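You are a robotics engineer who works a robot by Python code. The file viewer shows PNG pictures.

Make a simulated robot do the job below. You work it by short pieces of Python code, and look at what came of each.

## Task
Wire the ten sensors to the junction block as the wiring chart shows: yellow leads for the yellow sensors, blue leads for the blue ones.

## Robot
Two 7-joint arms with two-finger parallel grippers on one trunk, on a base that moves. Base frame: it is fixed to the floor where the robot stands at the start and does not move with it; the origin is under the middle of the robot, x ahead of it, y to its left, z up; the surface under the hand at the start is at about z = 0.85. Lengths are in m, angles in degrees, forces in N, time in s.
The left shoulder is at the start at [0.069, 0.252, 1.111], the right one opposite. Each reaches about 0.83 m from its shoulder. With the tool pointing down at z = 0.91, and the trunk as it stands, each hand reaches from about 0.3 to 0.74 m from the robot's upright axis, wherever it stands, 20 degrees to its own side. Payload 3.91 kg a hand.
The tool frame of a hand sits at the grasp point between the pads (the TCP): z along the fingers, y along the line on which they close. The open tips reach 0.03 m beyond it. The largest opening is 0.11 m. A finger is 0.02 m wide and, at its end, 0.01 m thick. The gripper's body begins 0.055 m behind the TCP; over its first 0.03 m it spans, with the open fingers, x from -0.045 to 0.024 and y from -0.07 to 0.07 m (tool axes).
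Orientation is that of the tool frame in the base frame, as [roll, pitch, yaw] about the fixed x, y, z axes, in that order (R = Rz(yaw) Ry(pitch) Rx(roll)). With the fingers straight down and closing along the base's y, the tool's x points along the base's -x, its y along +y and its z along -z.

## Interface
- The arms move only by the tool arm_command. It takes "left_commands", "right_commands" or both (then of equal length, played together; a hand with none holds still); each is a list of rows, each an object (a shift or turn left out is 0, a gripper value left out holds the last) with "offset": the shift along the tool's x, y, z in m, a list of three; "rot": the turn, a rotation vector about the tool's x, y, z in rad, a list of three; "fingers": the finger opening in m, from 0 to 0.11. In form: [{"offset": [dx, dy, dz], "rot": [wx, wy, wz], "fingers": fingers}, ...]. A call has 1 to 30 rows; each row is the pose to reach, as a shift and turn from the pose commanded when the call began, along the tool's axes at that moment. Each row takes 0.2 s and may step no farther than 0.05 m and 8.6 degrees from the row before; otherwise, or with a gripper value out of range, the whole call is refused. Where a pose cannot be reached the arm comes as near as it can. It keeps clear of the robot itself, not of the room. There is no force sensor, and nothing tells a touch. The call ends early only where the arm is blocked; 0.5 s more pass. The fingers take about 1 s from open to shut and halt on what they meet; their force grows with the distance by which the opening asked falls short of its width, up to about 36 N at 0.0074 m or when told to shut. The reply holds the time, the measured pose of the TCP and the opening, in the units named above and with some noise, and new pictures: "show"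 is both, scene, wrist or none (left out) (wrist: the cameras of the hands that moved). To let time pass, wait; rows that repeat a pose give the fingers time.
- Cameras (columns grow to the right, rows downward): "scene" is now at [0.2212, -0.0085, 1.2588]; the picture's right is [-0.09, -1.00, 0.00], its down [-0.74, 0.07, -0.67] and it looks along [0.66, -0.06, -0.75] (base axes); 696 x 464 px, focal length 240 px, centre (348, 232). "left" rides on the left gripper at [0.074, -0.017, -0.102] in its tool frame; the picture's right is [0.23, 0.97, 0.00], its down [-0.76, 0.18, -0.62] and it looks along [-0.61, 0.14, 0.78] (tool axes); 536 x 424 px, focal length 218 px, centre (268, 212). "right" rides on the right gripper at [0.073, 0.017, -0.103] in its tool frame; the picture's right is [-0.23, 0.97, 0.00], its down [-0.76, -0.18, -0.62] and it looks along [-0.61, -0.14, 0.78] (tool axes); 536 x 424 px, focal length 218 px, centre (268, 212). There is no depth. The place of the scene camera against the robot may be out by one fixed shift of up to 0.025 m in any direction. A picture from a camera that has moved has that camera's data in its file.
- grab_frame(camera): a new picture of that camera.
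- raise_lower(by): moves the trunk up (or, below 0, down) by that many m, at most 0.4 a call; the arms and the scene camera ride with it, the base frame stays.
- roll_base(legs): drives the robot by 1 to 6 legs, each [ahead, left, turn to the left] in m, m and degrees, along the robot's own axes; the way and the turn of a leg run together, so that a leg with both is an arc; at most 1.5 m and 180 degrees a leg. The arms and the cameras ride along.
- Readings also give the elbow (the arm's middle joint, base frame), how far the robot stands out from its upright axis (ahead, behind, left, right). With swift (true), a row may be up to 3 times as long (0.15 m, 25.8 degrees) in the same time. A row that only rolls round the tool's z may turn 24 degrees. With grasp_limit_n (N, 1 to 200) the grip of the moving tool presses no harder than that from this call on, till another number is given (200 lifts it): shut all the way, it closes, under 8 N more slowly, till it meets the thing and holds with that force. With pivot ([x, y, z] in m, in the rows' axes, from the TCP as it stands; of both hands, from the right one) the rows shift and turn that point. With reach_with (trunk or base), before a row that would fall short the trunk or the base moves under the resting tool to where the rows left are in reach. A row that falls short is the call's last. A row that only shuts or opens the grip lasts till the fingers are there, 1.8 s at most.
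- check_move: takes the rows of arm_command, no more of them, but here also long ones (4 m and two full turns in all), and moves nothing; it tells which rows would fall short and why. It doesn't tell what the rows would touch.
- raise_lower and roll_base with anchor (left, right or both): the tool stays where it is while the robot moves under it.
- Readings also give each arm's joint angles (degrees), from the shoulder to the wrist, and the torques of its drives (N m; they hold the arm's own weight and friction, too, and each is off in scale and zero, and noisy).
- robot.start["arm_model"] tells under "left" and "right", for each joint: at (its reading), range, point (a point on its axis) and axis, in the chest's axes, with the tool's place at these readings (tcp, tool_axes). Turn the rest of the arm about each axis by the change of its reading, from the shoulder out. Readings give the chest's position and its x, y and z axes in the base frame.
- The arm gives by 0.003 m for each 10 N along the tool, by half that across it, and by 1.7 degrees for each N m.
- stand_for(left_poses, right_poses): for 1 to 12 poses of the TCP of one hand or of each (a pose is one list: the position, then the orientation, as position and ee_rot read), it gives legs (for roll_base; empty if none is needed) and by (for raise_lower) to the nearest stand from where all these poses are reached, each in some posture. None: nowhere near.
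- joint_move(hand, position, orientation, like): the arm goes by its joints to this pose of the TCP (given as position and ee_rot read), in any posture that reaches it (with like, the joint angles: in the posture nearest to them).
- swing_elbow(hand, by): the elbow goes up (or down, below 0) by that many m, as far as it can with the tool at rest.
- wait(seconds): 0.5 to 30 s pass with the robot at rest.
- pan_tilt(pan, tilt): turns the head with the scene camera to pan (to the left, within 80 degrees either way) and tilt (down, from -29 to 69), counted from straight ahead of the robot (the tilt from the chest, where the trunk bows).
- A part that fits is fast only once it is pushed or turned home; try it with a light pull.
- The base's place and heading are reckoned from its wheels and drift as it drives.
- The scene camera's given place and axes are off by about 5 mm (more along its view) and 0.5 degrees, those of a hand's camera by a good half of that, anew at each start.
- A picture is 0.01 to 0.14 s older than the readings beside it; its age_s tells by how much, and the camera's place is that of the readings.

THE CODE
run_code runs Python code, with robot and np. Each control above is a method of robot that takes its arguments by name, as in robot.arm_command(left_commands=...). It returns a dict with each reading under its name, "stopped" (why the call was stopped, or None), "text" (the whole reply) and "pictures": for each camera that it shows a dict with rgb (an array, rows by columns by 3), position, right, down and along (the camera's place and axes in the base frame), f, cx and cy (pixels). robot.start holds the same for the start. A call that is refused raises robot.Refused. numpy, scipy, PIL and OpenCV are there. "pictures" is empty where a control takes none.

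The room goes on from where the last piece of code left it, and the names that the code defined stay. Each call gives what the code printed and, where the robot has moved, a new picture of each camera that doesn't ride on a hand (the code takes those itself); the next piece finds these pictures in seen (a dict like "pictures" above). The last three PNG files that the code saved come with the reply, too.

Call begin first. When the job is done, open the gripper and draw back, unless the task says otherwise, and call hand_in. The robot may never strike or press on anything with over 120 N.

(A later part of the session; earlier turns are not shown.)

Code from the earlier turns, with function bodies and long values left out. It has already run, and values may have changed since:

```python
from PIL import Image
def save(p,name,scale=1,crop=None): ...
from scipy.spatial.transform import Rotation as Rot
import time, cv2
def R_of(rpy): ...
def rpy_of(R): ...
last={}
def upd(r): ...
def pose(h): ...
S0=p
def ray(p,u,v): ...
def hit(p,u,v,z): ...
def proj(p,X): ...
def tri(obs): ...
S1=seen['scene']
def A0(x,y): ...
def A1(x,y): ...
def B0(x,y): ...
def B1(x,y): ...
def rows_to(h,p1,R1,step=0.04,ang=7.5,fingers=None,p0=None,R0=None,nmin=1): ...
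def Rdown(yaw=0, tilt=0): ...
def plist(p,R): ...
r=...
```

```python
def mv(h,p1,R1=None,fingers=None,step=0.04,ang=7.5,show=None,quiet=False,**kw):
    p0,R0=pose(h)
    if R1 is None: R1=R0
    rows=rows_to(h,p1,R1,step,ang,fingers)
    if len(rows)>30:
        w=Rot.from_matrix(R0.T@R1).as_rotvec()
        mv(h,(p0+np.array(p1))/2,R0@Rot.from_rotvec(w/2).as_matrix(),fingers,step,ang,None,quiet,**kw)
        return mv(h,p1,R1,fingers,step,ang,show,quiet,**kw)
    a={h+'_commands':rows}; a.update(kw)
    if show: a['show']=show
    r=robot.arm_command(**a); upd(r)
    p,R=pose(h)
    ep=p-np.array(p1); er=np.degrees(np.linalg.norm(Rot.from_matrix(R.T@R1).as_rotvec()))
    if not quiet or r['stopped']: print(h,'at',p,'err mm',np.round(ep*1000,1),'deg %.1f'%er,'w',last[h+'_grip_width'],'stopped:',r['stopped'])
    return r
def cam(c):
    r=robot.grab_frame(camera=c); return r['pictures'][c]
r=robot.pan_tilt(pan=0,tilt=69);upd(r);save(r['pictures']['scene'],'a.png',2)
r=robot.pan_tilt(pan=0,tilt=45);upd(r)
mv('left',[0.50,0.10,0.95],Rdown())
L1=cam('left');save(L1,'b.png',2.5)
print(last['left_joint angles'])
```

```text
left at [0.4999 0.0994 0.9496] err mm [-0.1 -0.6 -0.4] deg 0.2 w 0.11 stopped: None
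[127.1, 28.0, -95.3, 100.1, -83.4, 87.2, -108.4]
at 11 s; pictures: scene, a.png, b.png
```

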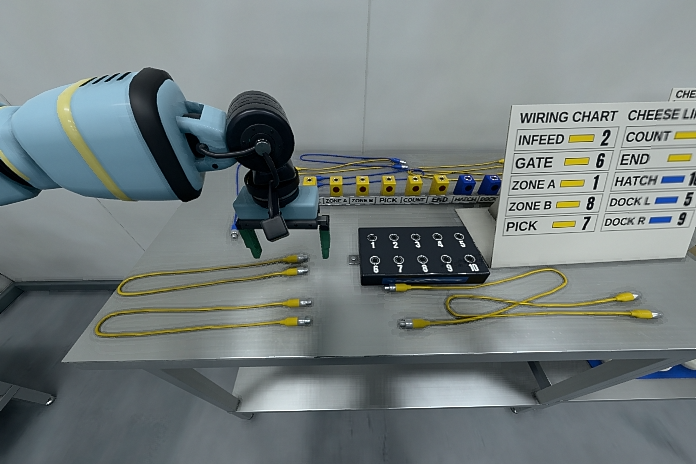

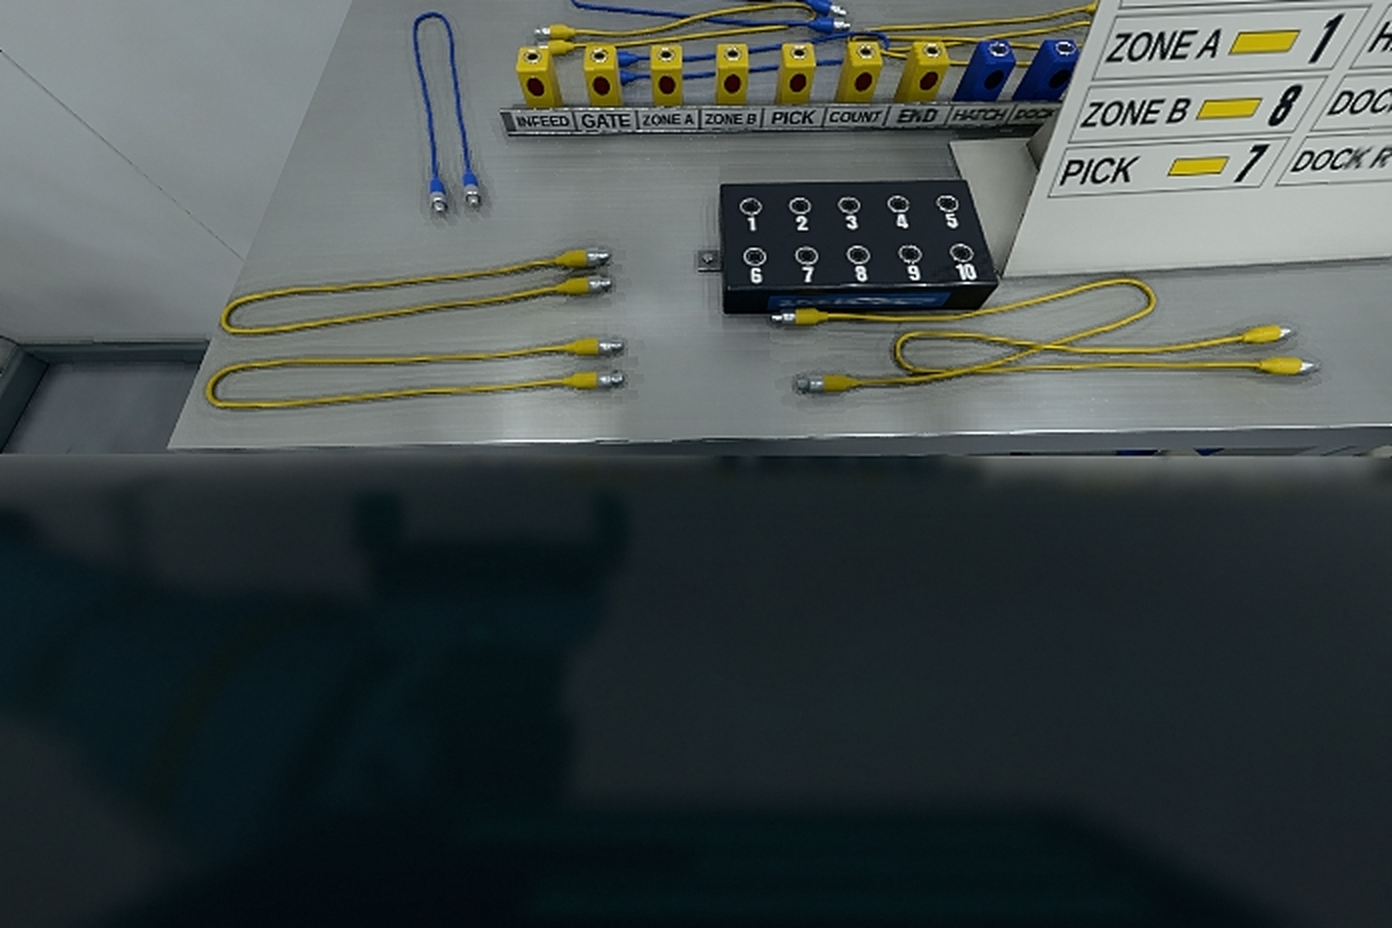

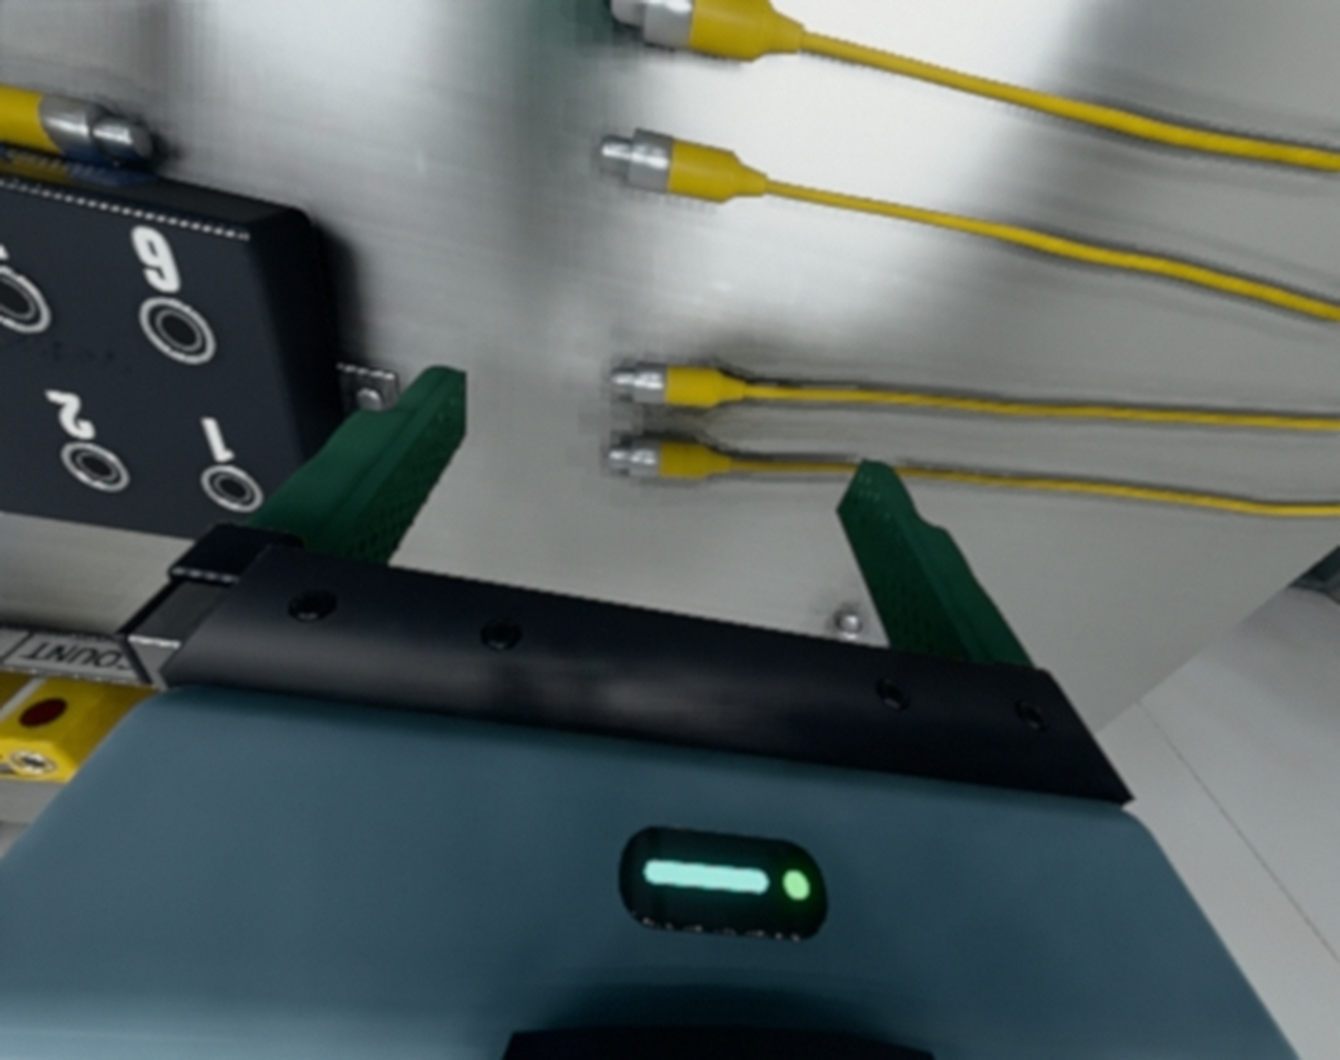

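```python
from scipy.optimize import least_squares
AM=robot.start['arm_model']
def rodr(a,t):
    K=np.array([[0,-a[2],a[1]],[a[2],0,-a[0]],[-a[1],a[0],0]]);return np.eye(3)+np.sin(t)*K+(1-np.cos(t))*K@K
MOD={}
for h in AM:
    m=AM[h];ax=np.array(m['axis']);ax/=np.linalg.norm(ax,axis=1)[:,None]
    T=np.array(m['tool_axes']).T;U,_,Vt=np.linalg.svd(T)
    MOD[h]=dict(at=np.array(m['at']),rng=np.array(m['range']),pt=np.array(m['point']),ax=ax,tcp=np.array(m['tcp']),T=U@Vt)
def chest(): return np.array(last['chest position']),np.array(last['chest axes']).T
def fk(h,q,ch=None,full=False):
    m=MOD[h];cp,cR=ch if ch is not None else chest()
    R=cR.copy();t=cp.copy();P=[];A=[]
    for i in range(7):
        P.append(R@m['pt'][i]+t);A.append(R@m['ax'][i])
        Ri=rodr(m['ax'][i],np.radians(q[i]-m['at'][i]))
        t=t+R@(m['pt'][i]-Ri@m['pt'][i]);R=R@Ri
    p=R@m['tcp']+t;Rt=R@m['T']
    return (p,Rt,np.array(P),np.array(A)) if full else (p,Rt)
def jac(h,q,ch=None):
    p,R,P,A=fk(h,q,ch,True)
    return np.vstack([np.cross(A,p-P).T,A.T]),p,R,P
for h in ['left','right']:
    p,R=fk(h,last[h+'_joint angles']);print(p-pose(h)[0],np.degrees(Rot.from_matrix(R.T@pose(h)[1]).as_rotvec()))
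    print(fk(h,last[h+'_joint angles'],None,True)[2],last[h+'_elbow'])
for n,(u,v,z) in dict(legFL=(247,402,0),legFR=(496,372,0)).items(): print(n,hit(S0,u,v,z))
print('shelf FL',tri([(S0,234,400),(S1,252,379)]))
print('shelf FR',tri([(S0,517,363),(S1,489,348)]))
rows=rows_to('right',[0.31,-0.42,1.2],Rdown(100,0));print(robot.check_move(right_commands=rows)['text'])
rows=rows_to('right',[0.31,-0.42,1.2],Rdown(-100,0));print(robot.check_move(right_commands=rows)['text'])
```

```text
[-0.0003  0.0002  0.0009] [-0.137   0.0266 -0.022 ]
[[0.0685 0.1819 1.1106]
 [0.0685 0.2519 1.1106]
 [0.1557 0.2987 1.1231]
 [0.3737 0.3817 1.1514]
 [0.4329 0.2978 1.1503]
 [0.4988 0.0998 1.1405]
 [0.4991 0.0998 1.0855]] [0.3736, 0.3804, 1.1503]
[-0.0005  0.0002 -0.0013] [-0.0224 -0.0221  0.0543]
[[ 0.0685 -0.1821  1.1106]
 [ 0.0685 -0.2521  1.1106]
 [ 0.0582 -0.3322  1.1693]
 [ 0.0586 -0.5108  1.3219]
 [ 0.1419 -0.4856  1.3767]
 [ 0.3117 -0.3873  1.4484]
 [ 0.3117 -0.3874  1.3934]] [0.0585, -0.5097, 1.3241]
legFL [0.3993 0.413  0.    ]
legFR [ 0.4154 -0.7131  0.    ]
shelf FL (array([0.3845, 0.4056, 0.1635]), [array([0.6, 0.6]), array([-0.5, -0.5])])
shelf FR (array([ 0.4118, -0.7153,  0.177 ]), [array([ 0. , -0.1]), array([-0.,  0.])])
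every row is in reach
every row is in reach
at 11 s; pictures: scene
```

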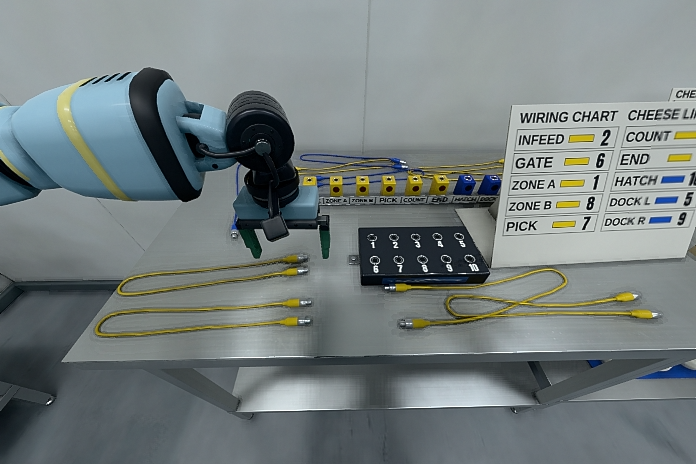

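```python
mv('right',[0.31,-0.42,1.2],Rdown(100,0))
R1=cam('right');save(R1,'a.png',2.5)
print(last['stands out'],last['right_joint angles'])
```

```text
right at [ 0.3099 -0.4199  1.199 ] err mm [-0.1  0.1 -1. ] deg 0.1 w 0.11 stopped: None
[0.546, 0.298, 0.446, 0.611] [47.4, 121.6, 11.7, 113.3, 131.9, -104.1, -73.4]
at 14 s; pictures: scene, a.png
```

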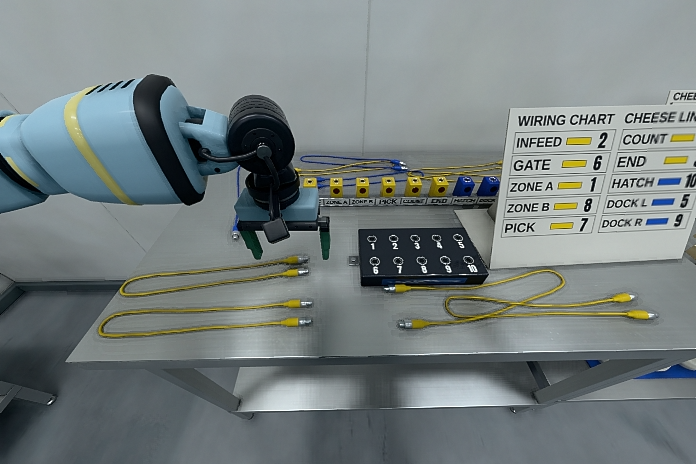

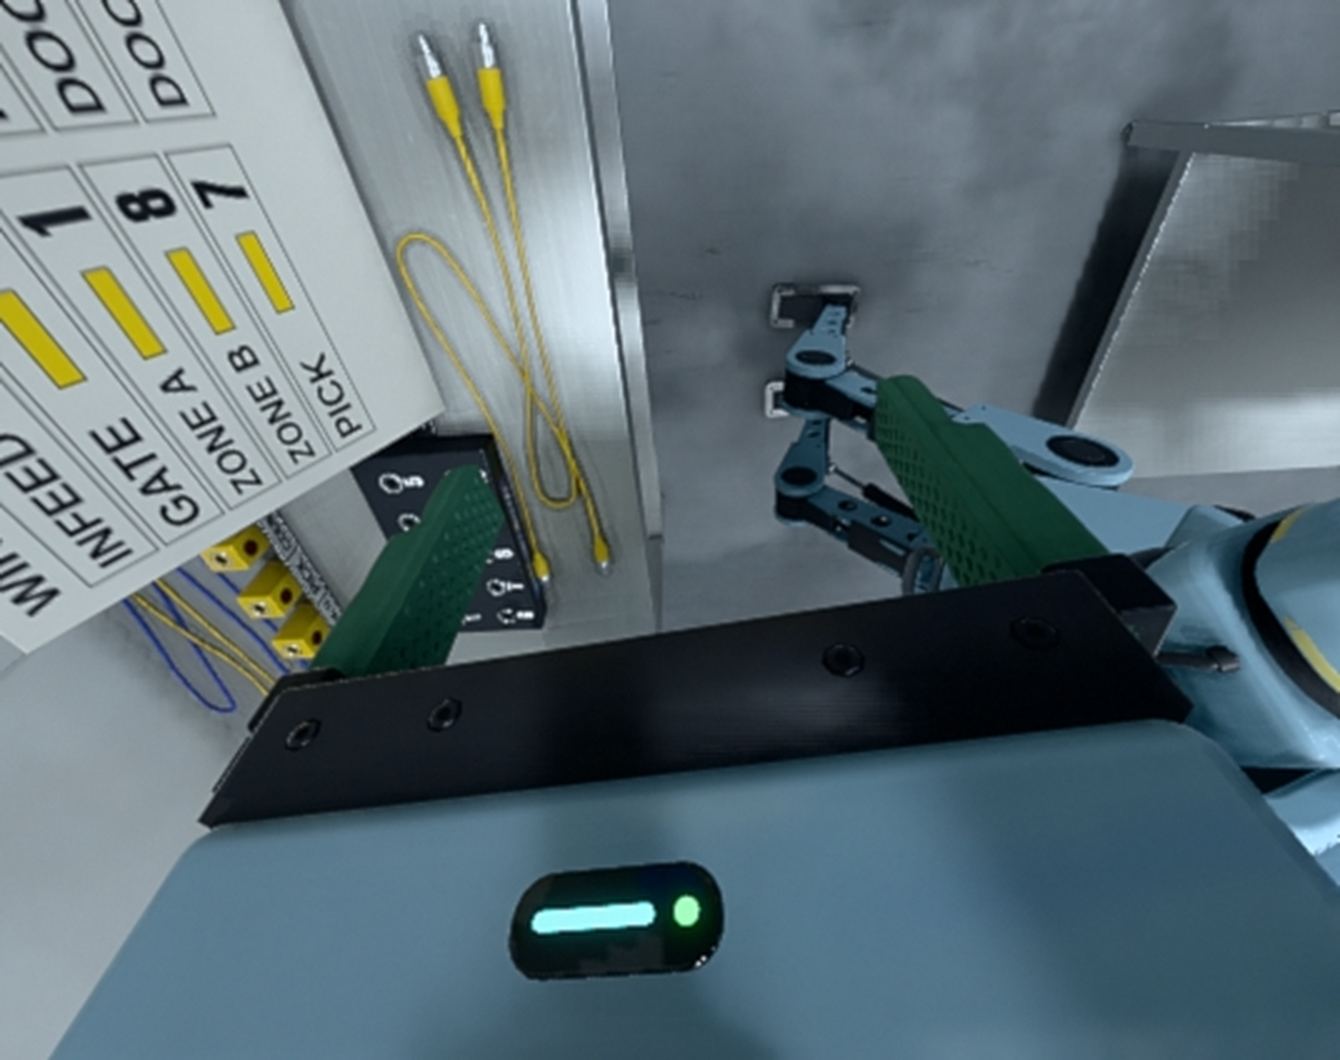

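```python
print('toe',hit(R1,772/2.5,305/2.5,0.02),'heel',hit(R1,860/2.5,305/2.5,0.02))
for z in (.3,.4,.5): print('knee',hit(R1,786/2.5,365/2.5,z),hit(R1,777/2.5,490/2.5,z))
print('edge',hit(R1,592/2.5,100/2.5,.85),hit(R1,632/2.5,500/2.5,.85))
print('behind',hit(R1,1130/2.5,130/2.5,0))
print(last['chest position'],last['left_position'],last['trunk travel left (down, up)'])
VIEWS=[]
def snap(c,name=None,scale=2,keep=True):
    r=robot.grab_frame(camera=c);upd(r);p=r['pictures'][c];p['cam']=c
    p['tool']={h:pose(h) for h in('left','right')};p['base']=list(last['robot x, y, heading'])
    if keep: VIEWS.append(p);p['id']=len(VIEWS)-1
    if name: save(p,name,scale)
    return p
r=robot.grab_frame(camera='left');print(r.keys(),r['text'])
```

```text
toe [ 0.0926 -0.1113  0.02  ] heel [-0.1064 -0.1009  0.02  ]
knee [ 0.1055 -0.0839  0.3   ] [0.1023 0.2031 0.3   ]
knee [ 0.1254 -0.1249  0.4   ] [0.1225 0.1333 0.4   ]
knee [ 0.1453 -0.166   0.5   ] [0.1428 0.0636 0.5   ]
edge [ 0.3552 -0.4945  0.85  ] [ 0.3597 -0.176   0.85  ]
behind [-0.5789 -0.3953  0.    ]
[0.0513, -0.0002, 1.1258] [0.5, 0.0998, 0.9501] [-0.375, 0.139]
dict_keys(['stopped', 'text', 'taken', 'pictures']) taken
at 14 s; pictures: none, as the robot has not moved
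```

```python
def sheet(ps,name,cols=3,scale=1.0):
    ims=[Image.fromarray(np.asarray(p['rgb'] if isinstance(p,dict) else p).astype(np.uint8)) for p in ps]
    w=max(i.width for i in ims);h=max(i.height for i in ims)
    rows=(len(ims)+cols-1)//cols
    S=Image.new('RGB',(w*cols,h*rows))
    for k,i in enumerate(ims): S.paste(i,((k%cols)*w,(k//cols)*h))
    if scale!=1: S=S.resize((int(S.width*scale),int(S.height*scale)),Image.LANCZOS)
    S.save(name)
mv('left',[0.50,0.05,1.0],Rdown())
ps=[]
for P,yaw,tilt in [([.55,-.08,1.0],0,0),([.56,-.12,.97],-30,0),([.52,-.10,.97],-60,0),([.52,-.08,.97],-60,25),([.55,-.1,.98],-20,-20),([.55,-.06,.99],-100,0)]:
    rows=rows_to('left',P,Rdown(yaw,tilt));c=robot.check_move(left_commands=rows)['text']
    if 'every row' not in c: print(P,c);continue
    mv('left',P,Rdown(yaw,tilt));robot.wait(seconds=0.5);ps.append(snap('left'))
sheet(ps,'a.png',3,1)
```

```text
left at [0.5005 0.05   1.0005] err mm [0.5 0.  0.5] deg 0.3 w 0.11 stopped: None
left at [ 0.5479 -0.0801  0.9997] err mm [-2.1 -0.1 -0.3] deg 0.5 w 0.11 stopped: None
[0.56, -0.12, 0.97] left hand would fall short: row 4, 5 (row 4: the arm would meet the robot's body; short by 0.004 m and 2.0 degrees; no clear posture reaches the last pose from here; it does with the base 0.1 m ahead and 0.0 to the left; it does with the tool turned by [4.0, -15.0, 0.0] degrees about the base axes; with reach_with the robot looks for a place from which the rows are in reach)
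left at [ 0.5225 -0.0981  0.9712] err mm [2.5 1.9 1.2] deg 0.5 w 0.11 stopped: None
left at [ 0.5196 -0.082   0.9689] err mm [-0.4 -2.  -1.1] deg 0.3 w 0.11 stopped: None
[0.55, -0.1, 0.98] left hand would fall short: row 7, 8 (row 7: the arm would meet the robot's body; short by 0.005 m and 8.0 degrees; no clear posture reaches the last pose from here; it does with the base 0.1 m ahead and 0.0 to the left; it does with the tool turned by [-10.0, -28.0, 0.0] degrees about the base axes; with reach_with the robot looks for a place from which the rows are in reach)
[0.55, -0.06, 0.99] left hand would fall short: row 3, 4, 5, 6, 7 (row 3: joint 7 at its end (1 is at the shoulder); short by 0.008 m and 9.0 degrees; another posture of the arm reaches the last pose; with reach_with the robot looks for a place from which the rows are in reach)
at 21 s; pictures: scene, a.png
```

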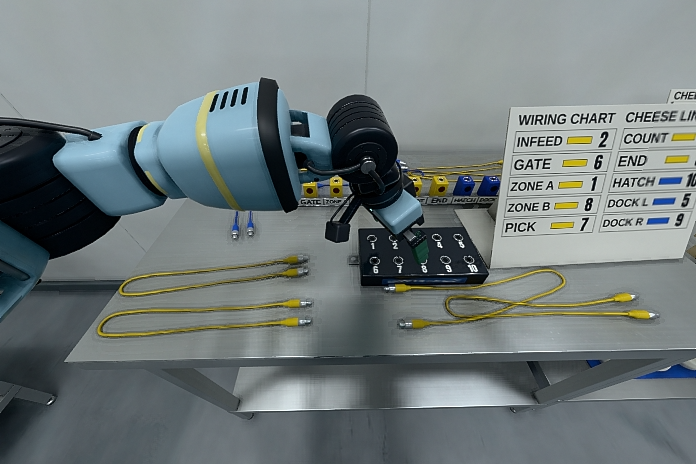

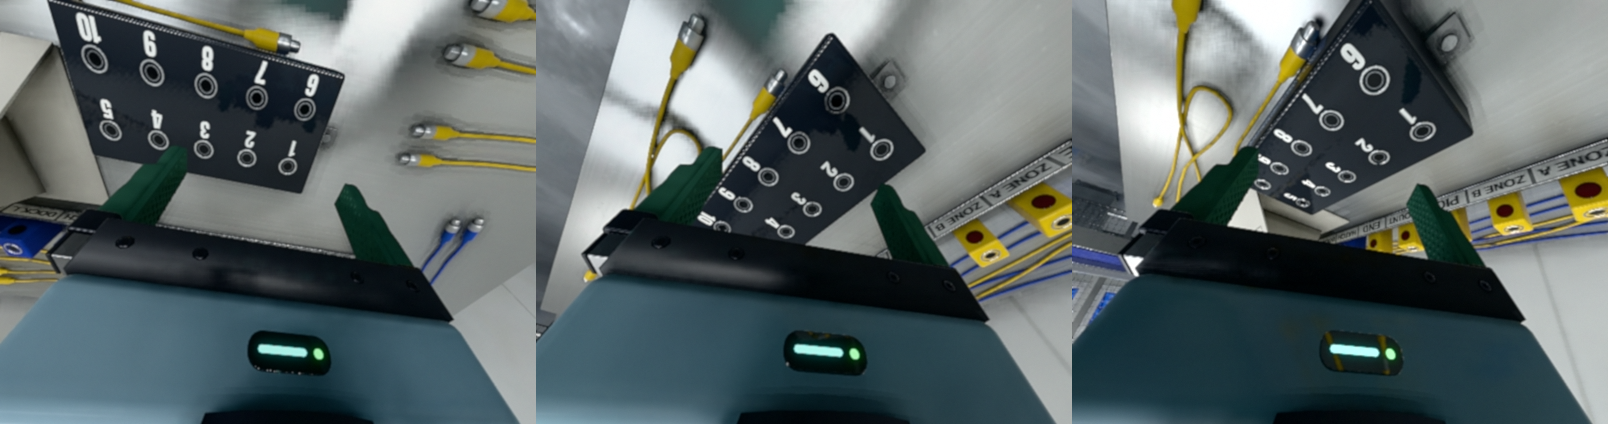

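```python
def settle(t=0.5): return upd(robot.wait(seconds=t))
def snap(c,name=None,scale=2,keep=True,wait=True):
    if wait: settle()
    r=robot.grab_frame(camera=c);p=r['pictures'][c];p['cam']=c
    p['tool']={h:pose(h) for h in('left','right')};p['base']=list(last['robot x, y, heading'])
    if keep: VIEWS.append(p);p['id']=len(VIEWS)-1
    if name: save(p,name,scale)
    return p
mv('left',[0.45,0.15,1.08],Rdown(-30,10))
mv('right',[0.30,-0.42,1.2],Rdown(60,0))
r=upd(robot.roll_base(legs=[[0.15,0,0]]));print(r['text'])
p=snap('right','a.png')
```

```text
left at [0.4504 0.1497 1.0816] err mm [ 0.4 -0.3  1.6] deg 0.1 w 0.11 stopped: None
right at [ 0.2998 -0.4207  1.1992] err mm [-0.2 -0.7 -0.8] deg 0.3 w 0.11 stopped: None
t: 26.9
left_position: [0.5941, 0.1503, 1.0804]
left_ee_rot: [-179.9, 10.1, 150.0]
left_grip_width: 0.11
left_joint angles: [135.8, 41.8, -82.7, 115.5, -77.2, 93.9, -134.6]
left_joint torques: [14.35, -0.09, 7.75, -2.34, -0.27, -0.21, 0.15]
left_elbow: [0.4663, 0.454, 1.1996]
right_position: [0.4459, -0.4192, 1.2014]
right_ee_rot: [180.0, 0.1, -119.9]
right_grip_width: 0.11
right_joint angles: [51.9, 130.2, 2.5, 114.6, 136.4, -98.1, -39.7]
right_joint torques: [4.06, 9.43, 4.37, -5.7, -0.12, 0.05, 0.1]
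right_elbow: [0.1565, -0.5058, 1.3259]
trunk travel left (down, up): [-0.38, 0.134]
robot x, y, heading: [0.1459, 0.0022, 0.2]
stands out: [0.494, 0.298, 0.518, 0.584]
chest position: [0.1953, -0.0015, 1.1259]
chest axes: [[0.8785, 0.0011, -0.4778], [-0.0013, 1.0, 0.0], [0.4778, 0.0006, 0.8785]]
head pan, tilt: [0.1, 44.9]
at 27 s; pictures: scene, a.png
```

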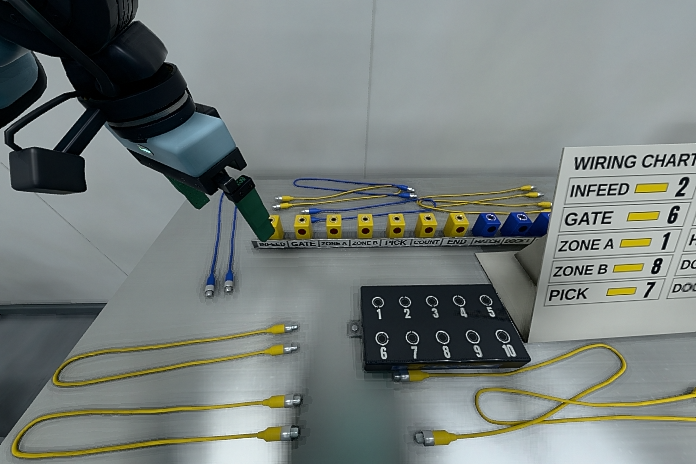

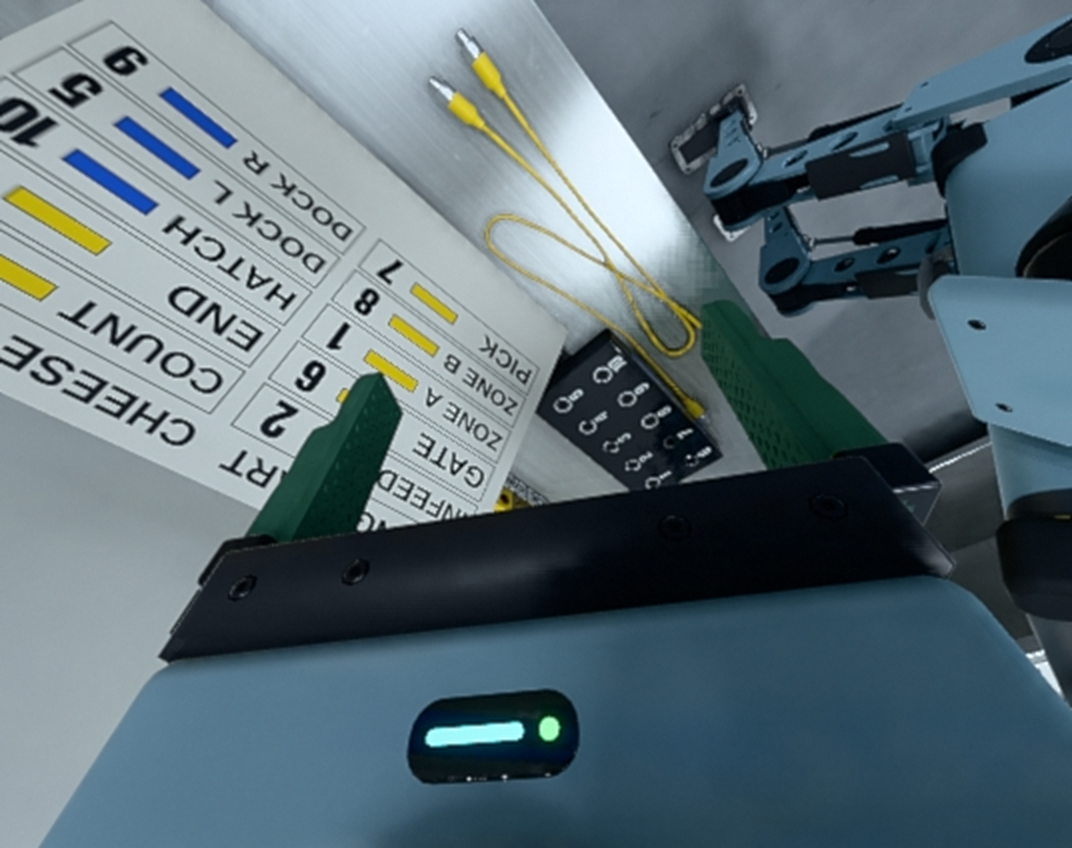

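```python
S2=snap('scene');save(S2,'c.png',4.5,(260,165,570,265))
def ok(h,P,R,pr=True):
    rows=rows_to(h,P,R,step=0.1,ang=20);c=robot.check_move(**{h+'_commands':rows})['text']
    if 'every row' not in c:
        if pr: print('NOT OK',np.round(P,3),c)
        return False
    return True
ps=[]
for P,yaw,tilt in [([.57,-.10,1.0],0,0),([.60,-.12,.98],-30,0),([.58,-.14,.97],-60,-10),([.55,-.08,.97],-60,25),([.58,-.08,.97],30,0),([.62,-.08,1.02],0,-20),([.55,-.10,.97],0,25),([.73,0.05,1.03],0,10),([.74,-0.05,1.05],-30,20)]:
    if not ok('left',P,Rdown(yaw,tilt)): continue
    mv('left',P,Rdown(yaw,tilt));ps.append(snap('left'))
sheet([p['rgb'][:300] for p in ps],'a.png',3,1);print([p['id'] for p in ps])
```

```text
left at [ 0.5682 -0.1     1.0002] err mm [-1.8  0.   0.2] deg 0.2 w 0.11 stopped: None
left at [ 0.6019 -0.1203  0.9799] err mm [ 1.9 -0.3 -0.1] deg 0.2 w 0.11 stopped: None
NOT OK [ 0.58 -0.14  0.97] left hand would fall short: row 2 (row 2: the arm would meet the robot's body; short by 0.008 m and 8.0 degrees; the last pose is in reach with the trunk moved by 0.05 m; with reach_with the robot looks for a place from which the rows are in reach)
left at [ 0.5481 -0.081   0.9712] err mm [-1.9 -1.   1.2] deg 0.4 w 0.11 stopped: None
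left at [ 0.5801 -0.0797  0.9683] err mm [ 0.1  0.3 -1.7] deg 0.2 w 0.11 stopped: None
left at [ 0.6199 -0.0804  1.0222] err mm [-0.1 -0.4  2.2] deg 0.3 w 0.11 stopped: None
left at [ 0.5502 -0.1003  0.9689] err mm [ 0.2 -0.3 -1.1] deg 0.4 w 0.11 stopped: None
left at [0.7311 0.0518 1.0305] err mm [1.1 1.8 0.5] deg 0.2 w 0.11 stopped: None
left at [ 0.7371 -0.0518  1.0516] err mm [-2.9 -1.8  1.6] deg 0.2 w 0.11 stopped: None
[5, 6, 7, 8, 9, 10, 11, 12]
at 46 s; pictures: scene, c.png, a.png
```

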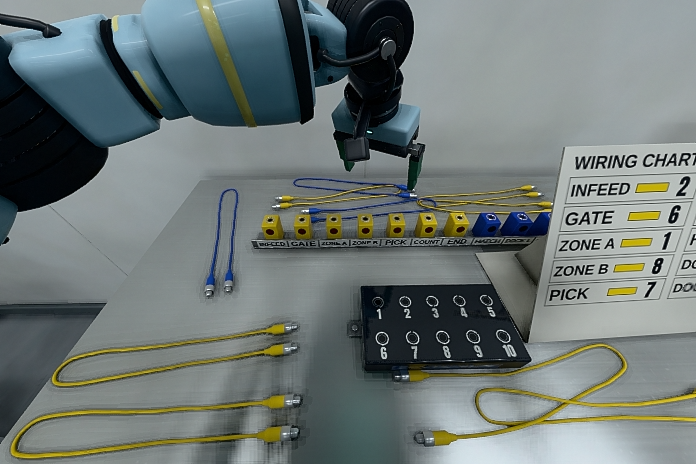

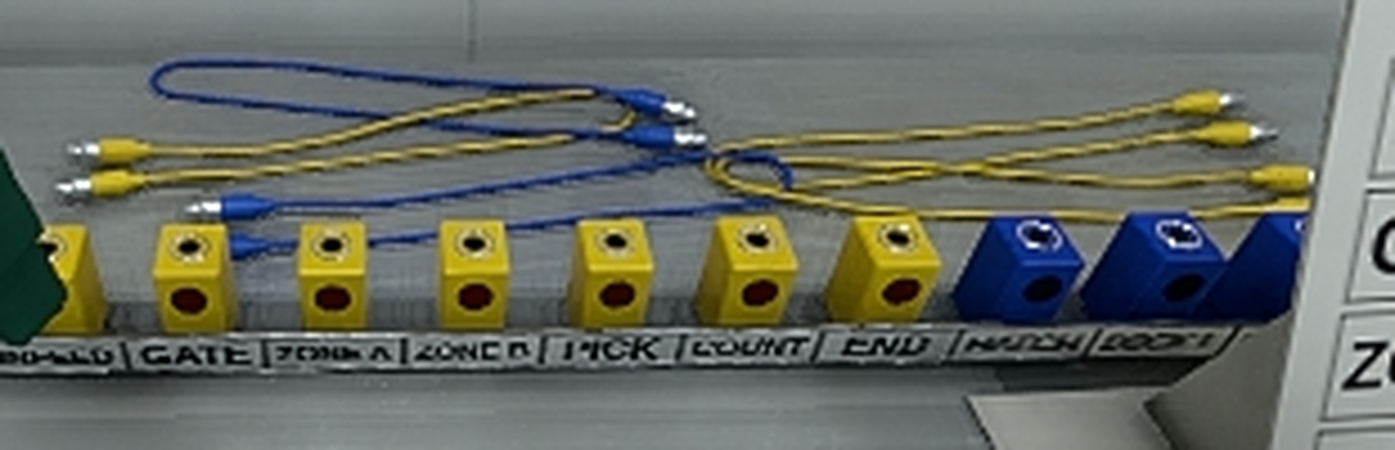

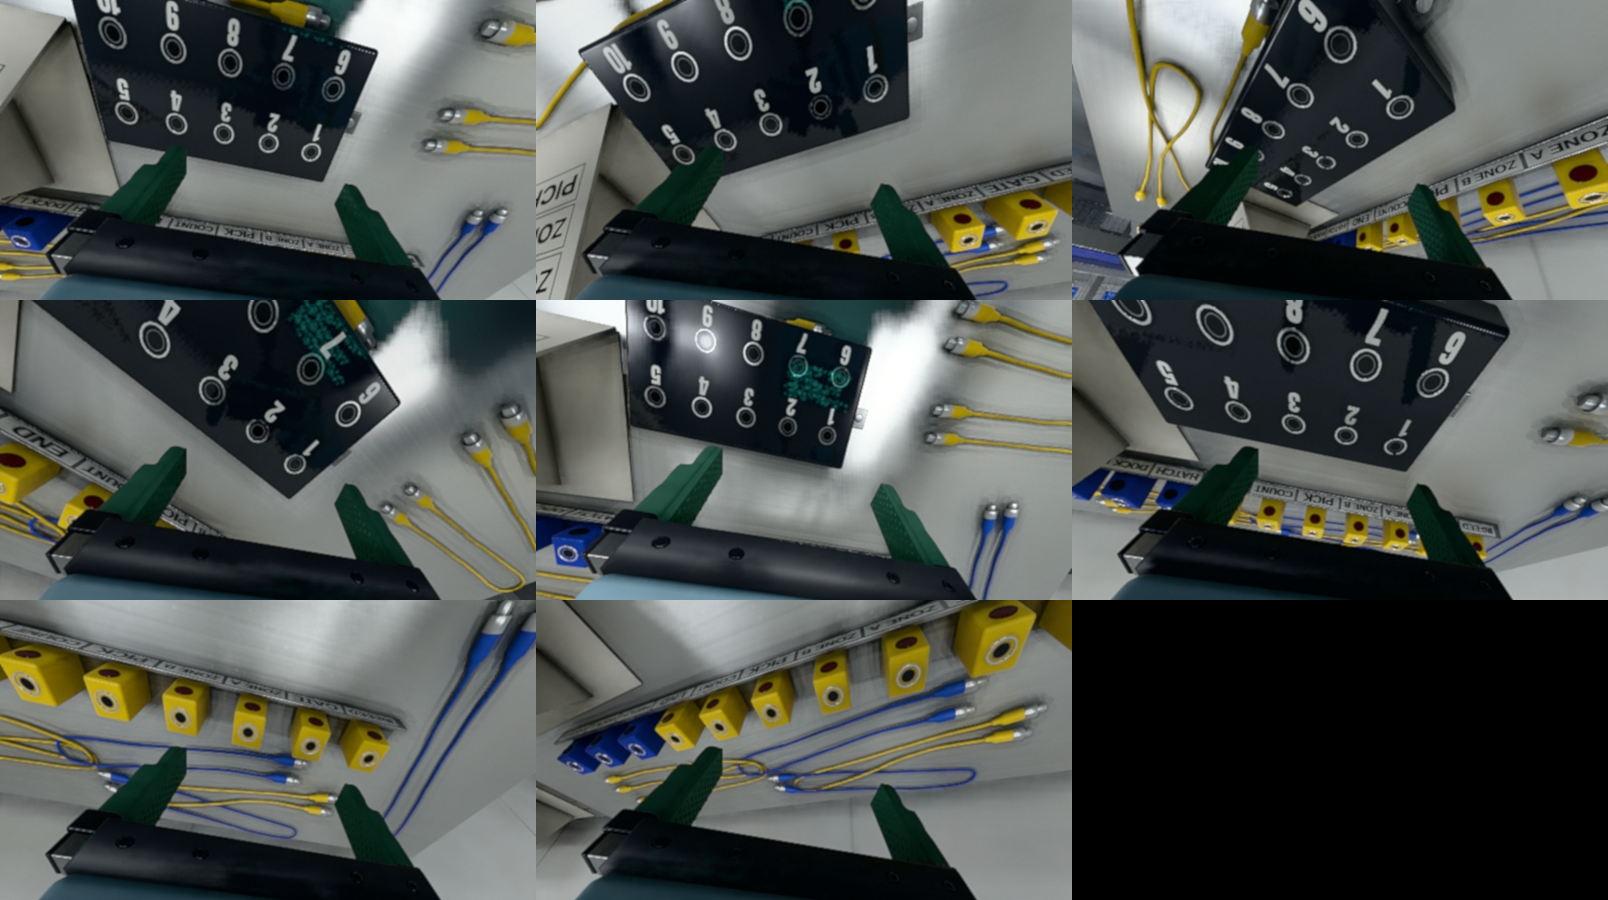

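```python
from scipy.ndimage import map_coordinates, gaussian_filter
V=VIEWS
p6=tri([(V[5],333,88),(V[7],268,45),(V[8],347,113)]);p1=tri([(V[5],311,152),(V[7],329,106),(V[8],294,163),(V[6],339,87)])
p5=tri([(V[5],126,112),(V[6],147,153),(V[10],106,97)]);p10=tri([(V[5],112,33),(V[6],99,88),(V[9],119,26)])
print(p1,p5,p6,p10,sep='\n')
s2=tri([(V[11],311,145),(V[12],466,50)]);s5=tri([(V[11],107,102),(V[12],235,112)]);print(s2,s5)
def ortho(p,C,half,res=0.00025,ex=np.array([0,-1.,0]),ey=np.array([-1.,0,0]),half2=None):
    if half2 is None: half2=half
    a=np.arange(-half,half+res/2,res);b=np.arange(-half2,half2+res/2,res)
    X=np.array(C)+a[None,:,None]*ex+b[:,None,None]*ey
    uv=proj(p,X.reshape(-1,3)).reshape(len(b),len(a),2).astype(np.float32)-PIXOFF
    return cv2.remap(np.asarray(p['rgb']).astype(np.uint8),uv[...,0],uv[...,1],cv2.INTER_CUBIC)
PIXOFF=0.5
sheet([ortho(V[i],p6[0],0.02,0.000125) for i in (5,7,8,10)]+[ortho(V[i],s2[0],0.02,0.000125) for i in (11,12)]+[ortho(V[i],s5[0],0.02,0.000125) for i in (11,12)],'a.png',4)
```

```text
(array([ 0.5749, -0.0524,  0.8866]), [array([ 0.4, -0.7]), array([0.8, 0.9]), array([-0.5, -0.4]), array([ 0.2, -0.2])])
(array([ 0.5784, -0.2338,  0.8849]), [array([ 0.5, -0.5]), array([0.3, 0.5]), array([-0.7,  0. ])])
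(array([ 0.5158, -0.054 ,  0.8879]), [array([ 0.7, -0.1]), array([1.4, 1.1]), array([ 0.2, -1.6])])
(array([ 0.52  , -0.2312,  0.8917]), [array([0.6, 0.6]), array([ 0.3, -0.5]), array([-0.9, -0.4])])
(array([0.7597, 0.1021, 0.9005]), [array([-0.3,  0.9]), array([ 0.2, -1.3])]) (array([ 0.7659, -0.1121,  0.8968]), [array([ 0. , -0.4]), array([0.1, 0.4])])
at 46 s; pictures: a.png
```

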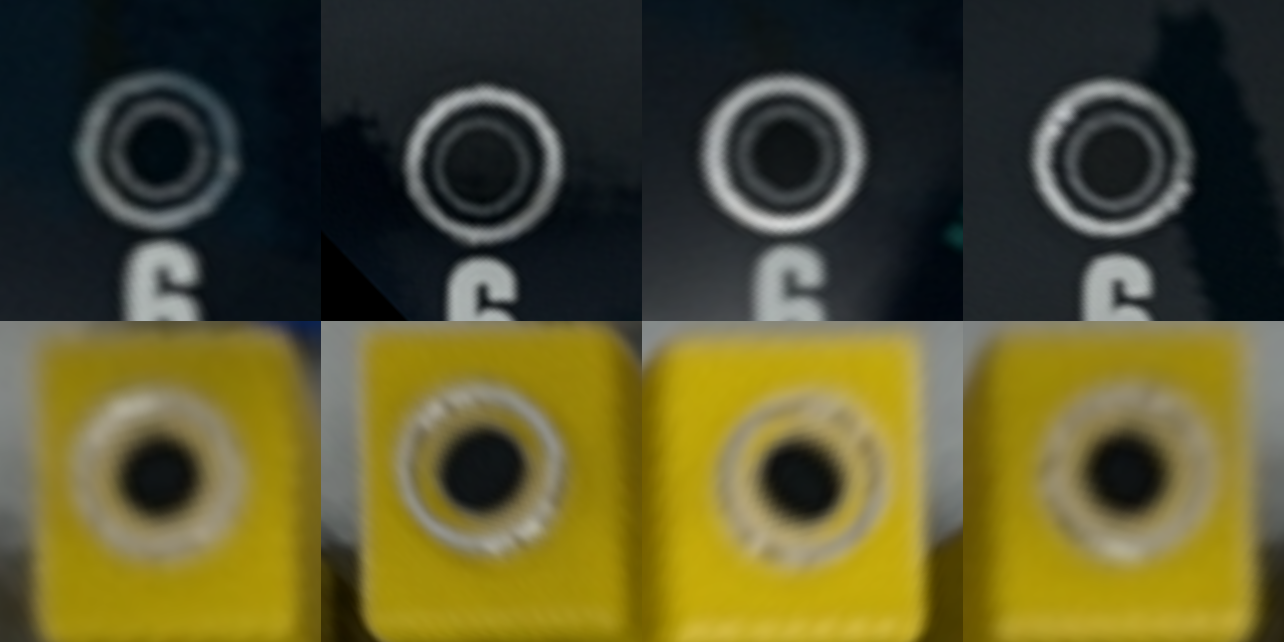

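```python
RES=0.0002
def templ(kind):
    n=int(round(0.0114/RES));a=np.arange(-n,n+1)*RES;r=np.hypot(*np.meshgrid(a,a))
    if kind=='block': t=1.0*(abs(r-0.0092)<0.001)+0.35*(abs(r-0.0057)<0.0006);m=r<=0.0114
    elif kind=='yellow': t=1.0*(r>0.0051);m=r<=0.0078
    else: t=1.0*(abs(r-0.0092)<0.001)+0.6*(abs(r-0.0058)<0.0006)+0.25*(r>0.0051);m=r<=0.0114
    t=gaussian_filter(t.astype(np.float32),0.0006/RES);return t,m.astype(np.float32)
TM={k:templ(k) for k in('block','yellow','blue')}
def find_ring(p,C,kind,search=0.006):
    uv=proj(p,C)
    if (np.array(C)-p['position'])@p['along']<0.02 or not(8<uv[0]<2*p['cx']-8 and 8<uv[1]<2*p['cy']-8): return None
    half=round((0.0114+search)/RES)*RES
    im=ortho(p,C,half,RES).astype(np.float32);g=im[...,:2].mean(-1)
    t,m=TM[kind]
    s=cv2.matchTemplate(g,t,cv2.TM_CCOEFF_NORMED,mask=m);s=np.nan_to_num(s,nan=-1,posinf=-1,neginf=-1)
    j,i=np.unravel_index(np.argmax(s),s.shape)
    if j in(0,s.shape[0]-1) or i in(0,s.shape[1]-1): return None
    di=0.5*(s[j,i-1]-s[j,i+1])/(s[j,i-1]-2*s[j,i]+s[j,i+1]);dj=0.5*(s[j-1,i]-s[j+1,i])/(s[j-1,i]-2*s[j,i]+s[j+1,i])
    a=(i+di-(s.shape[1]-1)/2)*RES;b=(j+dj-(s.shape[0]-1)/2)*RES
    X=np.array(C)+a*np.array([0,-1.,0])+b*np.array([-1.,0,0])
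    return X,proj(p,X),float(s[j,i])
LM={}
for k in range(5):
    LM['p%d'%(k+1)]=p1[0]+(p5[0]-p1[0])*k/4;LM['p%d'%(k+6)]=p6[0]+(p10[0]-p6[0])*k/4
for k in LM: LM[k][2]=0.887
for k in range(10):
    LM['s%d'%(k+1)]=s2[0]+(s5[0]-s2[0])*(k-1)/3;LM['s%d'%(k+1)][2]=0.9
def kind_of(n): return 'block' if n[0]=='p' else ('yellow' if int(n[1:])<=7 else 'blue')
OBS=[]
for i in range(5,13):
    o=[]
    for n in LM:
        f=find_ring(V[i],LM[n],kind_of(n),0.008)
        if f and f[2]>0.8: OBS.append((i,n,f[1]));o.append('%s:%.2f'%(n,f[2]))
    print(i,o)
def corr(p,c):
    q=dict(p);A=np.stack([p['right'],p['down'],p['along']],1);U,_,Vt=np.linalg.svd(A);A=U@Vt
    q['position']=p['position']+A@c[:3];B=A@Rot.from_rotvec(c[3:6]).as_matrix()
    q['right'],q['down'],q['along']=B.T
    if len(c)>6: q['f']=p['f']*(1+c[6])
    return q
def ba(OBS,cams,usef=False):
    names=sorted({n for _,n,_ in OBS if sum(1 for o in OBS if o[1]==n)>=2});ob=[o for o in OBS if o[1] in names]
    nc=7*len(cams)
    def res(x):
        cs={c:x[7*k:7*k+7] for k,c in enumerate(cams)};P=x[nc:].reshape(-1,3)
        cv={i:corr(V[i],cs[V[i]['cam']]) for i in {o[0] for o in ob}}
        r=[proj(cv[i],P[names.index(n)])-uv for i,n,uv in ob]
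        pri=[np.r_[cs[c][:3]/(0.02 if c=='scene' else 0.004),cs[c][3:6]/0.008,cs[c][6]/(0.02 if usef else 1e-5)]*0.3 for c in cams]
        return np.r_[np.ravel(r),np.ravel(pri)]
    x0=np.r_[np.zeros(nc),np.ravel([LM[n] for n in names])]
    s=least_squares(res,x0,loss='soft_l1',f_scale=0.5,x_scale=0.001)
    r=res(s.x)[:2*len(ob)].reshape(-1,2)
    print('rms',np.sqrt((r**2).mean()),'max',abs(r).max())
    for i in sorted({o[0] for o in ob}): 
        rr=r[[o[0]==i for o in ob]];print(i,V[i]['cam'],len(rr),rr.mean(0).round(2),rr.std(0).round(2))
    return {c:s.x[7*k:7*k+7] for k,c in enumerate(cams)},dict(zip(names,s.x[nc:].reshape(-1,3)))
CC,P=ba(OBS,['left']);print(CC)
for n in P: print(n,P[n])
CC2,P2=ba(OBS,['left'],True);print(CC2)
```

```text
5 ['p1:0.89', 'p2:0.89', 'p3:0.90', 'p8:0.88', 'p4:0.89', 'p9:0.87', 'p5:0.90', 'p10:0.84']
6 ['p3:0.84', 'p8:0.88', 'p4:0.88', 'p9:0.89', 'p5:0.88', 'p10:0.87']
7 ['p1:0.90', 'p6:0.86', 'p2:0.88', 'p7:0.88']
8 ['p1:0.84', 'p6:0.88', 'p7:0.81', 'p4:0.86']
9 ['p1:0.86', 'p3:0.88', 'p8:0.83', 'p4:0.88', 'p5:0.86']
10 ['p1:0.85', 'p6:0.82', 'p2:0.89', 'p7:0.89', 'p3:0.88', 'p8:0.82', 'p4:0.87', 'p9:0.86', 'p5:0.86']
11 ['s1:0.98', 's2:0.98', 's3:0.99', 's4:0.99', 's5:0.99', 's6:0.98']
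12 ['s2:0.98', 's3:0.98', 's4:0.98', 's5:0.98', 's6:0.97', 's7:0.96']
rms 0.28497872040803146 max 0.7413820971079019
5 left 8 [ 0.56 -0.19] [0.16 0.13]
6 left 6 [-0.22 -0.08] [0.09 0.25]
7 left 4 [ 0.15 -0.08] [0.12 0.09]
8 left 4 [-0.02 -0.16] [0.09 0.15]
9 left 5 [-0.25  0.43] [0.15 0.29]
10 left 9 [-0.18  0.15] [0.15 0.08]
11 left 5 [ 0.04 -0.23] [0.04 0.2 ]
12 left 5 [0.03 0.16] [0.03 0.12]
{'left': array([-0.0016, -0.0026, -0.0026, -0.0028,  0.0134, -0.0067,  0.    ])}
p1 [ 0.5727 -0.051   0.8855]
p10 [ 0.5194 -0.2359  0.8829]
p2 [ 0.5743 -0.0967  0.8852]
p3 [ 0.5757 -0.1419  0.8851]
p4 [ 0.5768 -0.1873  0.8853]
p5 [ 0.5783 -0.2325  0.8853]
p6 [ 0.5131 -0.053   0.8854]
p7 [ 0.5147 -0.0984  0.8852]
p8 [ 0.5163 -0.1438  0.8845]
p9 [ 0.5179 -0.1895  0.8843]
s2 [0.7535 0.1011 0.9049]
s3 [0.7565 0.0319 0.9035]
s4 [ 0.7597 -0.0381  0.9018]
s5 [ 0.7634 -0.1096  0.8991]
s6 [ 0.7674 -0.183   0.8959]
rms 0.2842166865447788 max 0.7271059730040008
5 left 8 [ 0.56 -0.19] [0.16 0.13]
6 left 6 [-0.23 -0.09] [0.07 0.25]
7 left 4 [ 0.16 -0.08] [0.11 0.11]
8 left 4 [-0.01 -0.15] [0.1  0.17]
9 left 5 [-0.25  0.42] [0.13 0.29]
10 left 9 [-0.18  0.14] [0.14 0.07]
11 left 5 [ 0.04 -0.23] [0.04 0.21]
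12 left 5 [0.03 0.16] [0.03 0.13]
{'left': array([-0.0014, -0.0025, -0.0028, -0.0017,  0.0125, -0.0073,  0.0037])}
at 46 s; pictures: none, as the robot has not moved
```

```python
def ik(h,p,R,q0,ch=None,iters=60,wnull=0.0):
    m=MOD[h];q=np.array(q0,float);lo,hi=m['rng'][:,0]+1,m['rng'][:,1]-1
    for it in range(iters):
        J,pp,RR,_=jac(h,q,ch)
        e=np.r_[np.array(p)-pp,0.25*Rot.from_matrix(R@RR.T).as_rotvec()];J=J*np.r_[1,1,1,.25,.25,.25][:,None]
        if np.linalg.norm(e)<2e-4: return q,True
        n=np.linalg.norm(e)
        if n>0.1: e=e*0.1/n
        act=np.ones(7)
        for _ in range(3):
            Ja=J*act;dq=np.degrees(Ja.T@np.linalg.solve(Ja@Ja.T+3e-4*np.eye(6),e))
            bad=((q+dq<lo)&(dq<0)&(q<=lo+1e-6))|((q+dq>hi)&(dq>0)&(q>=hi-1e-6))
            if not bad.any(): break
            act[bad]=0
        q=np.clip(q+dq,lo,hi)
    return q,False
def margin(h,q): m=MOD[h]['rng'];return float(np.min(np.minimum(q-m[:,0],m[:,1]-q)))
ps=[]
for P_,yaw,tilt in [([.76,-.06,1.04],-70,25),([.76,-.10,1.02],-80,35),([.80,0.0,1.06],-50,20),([.82,0.08,1.04],-20,20),([.80,0.15,1.0],-30,10),([.74,0.12,0.99],20,20)]:
    if not ok('left',P_,Rdown(yaw,tilt)): continue
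    mv('left',P_,Rdown(yaw,tilt));ps.append(snap('left'));print(last['left_joint angles'],last['left_elbow'])
sheet([p['rgb'][:280] for p in ps],'a.png',2,1.5);print([p['id'] for p in ps])
```

```text
NOT OK [ 0.76 -0.06  1.04] left hand would fall short: row 3 (row 3: joint 7 at its end (1 is at the shoulder); short by 0.011 m and 15.0 degrees; another posture of the arm reaches the last pose; with reach_with the robot looks for a place from which the rows are in reach)
NOT OK [ 0.76 -0.1   1.02] left hand would fall short: row 2, 3 (row 2: joint 7 at its end (1 is at the shoulder); short by 0.008 m and 7.0 degrees; another posture of the arm reaches the last pose; with reach_with the robot looks for a place from which the rows are in reach)
NOT OK [0.8  0.   1.06] left hand would fall short: row 2 (row 2: joint 7 at its end (1 is at the shoulder); short by 0.016 m and 4.0 degrees; another posture of the arm reaches the last pose; with reach_with the robot looks for a place from which the rows are in reach)
left at [0.8206 0.0808 1.0391] err mm [ 0.6  0.8 -0.9] deg 0.1 w 0.11 stopped: None
[129.4, 15.6, -90.3, 64.0, -91.4, 79.3, -150.9] [0.538, 0.3139, 1.1747]
left at [0.8015 0.1504 0.9997] err mm [ 1.5  0.4 -0.3] deg 0.2 w 0.11 stopped: None
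[126.5, 22.9, -91.7, 66.0, -85.9, 84.6, -166.9] [0.5283, 0.3536, 1.1566]
left at [0.739  0.1193 0.9905] err mm [-1.  -0.7  0.5] deg 0.5 w 0.11 stopped: None
[130.1, 24.6, -97.8, 91.0, -99.7, 85.6, -93.2] [0.5221, 0.3637, 1.1757]
[13, 14, 15]
at 52 s; pictures: scene, a.png
```

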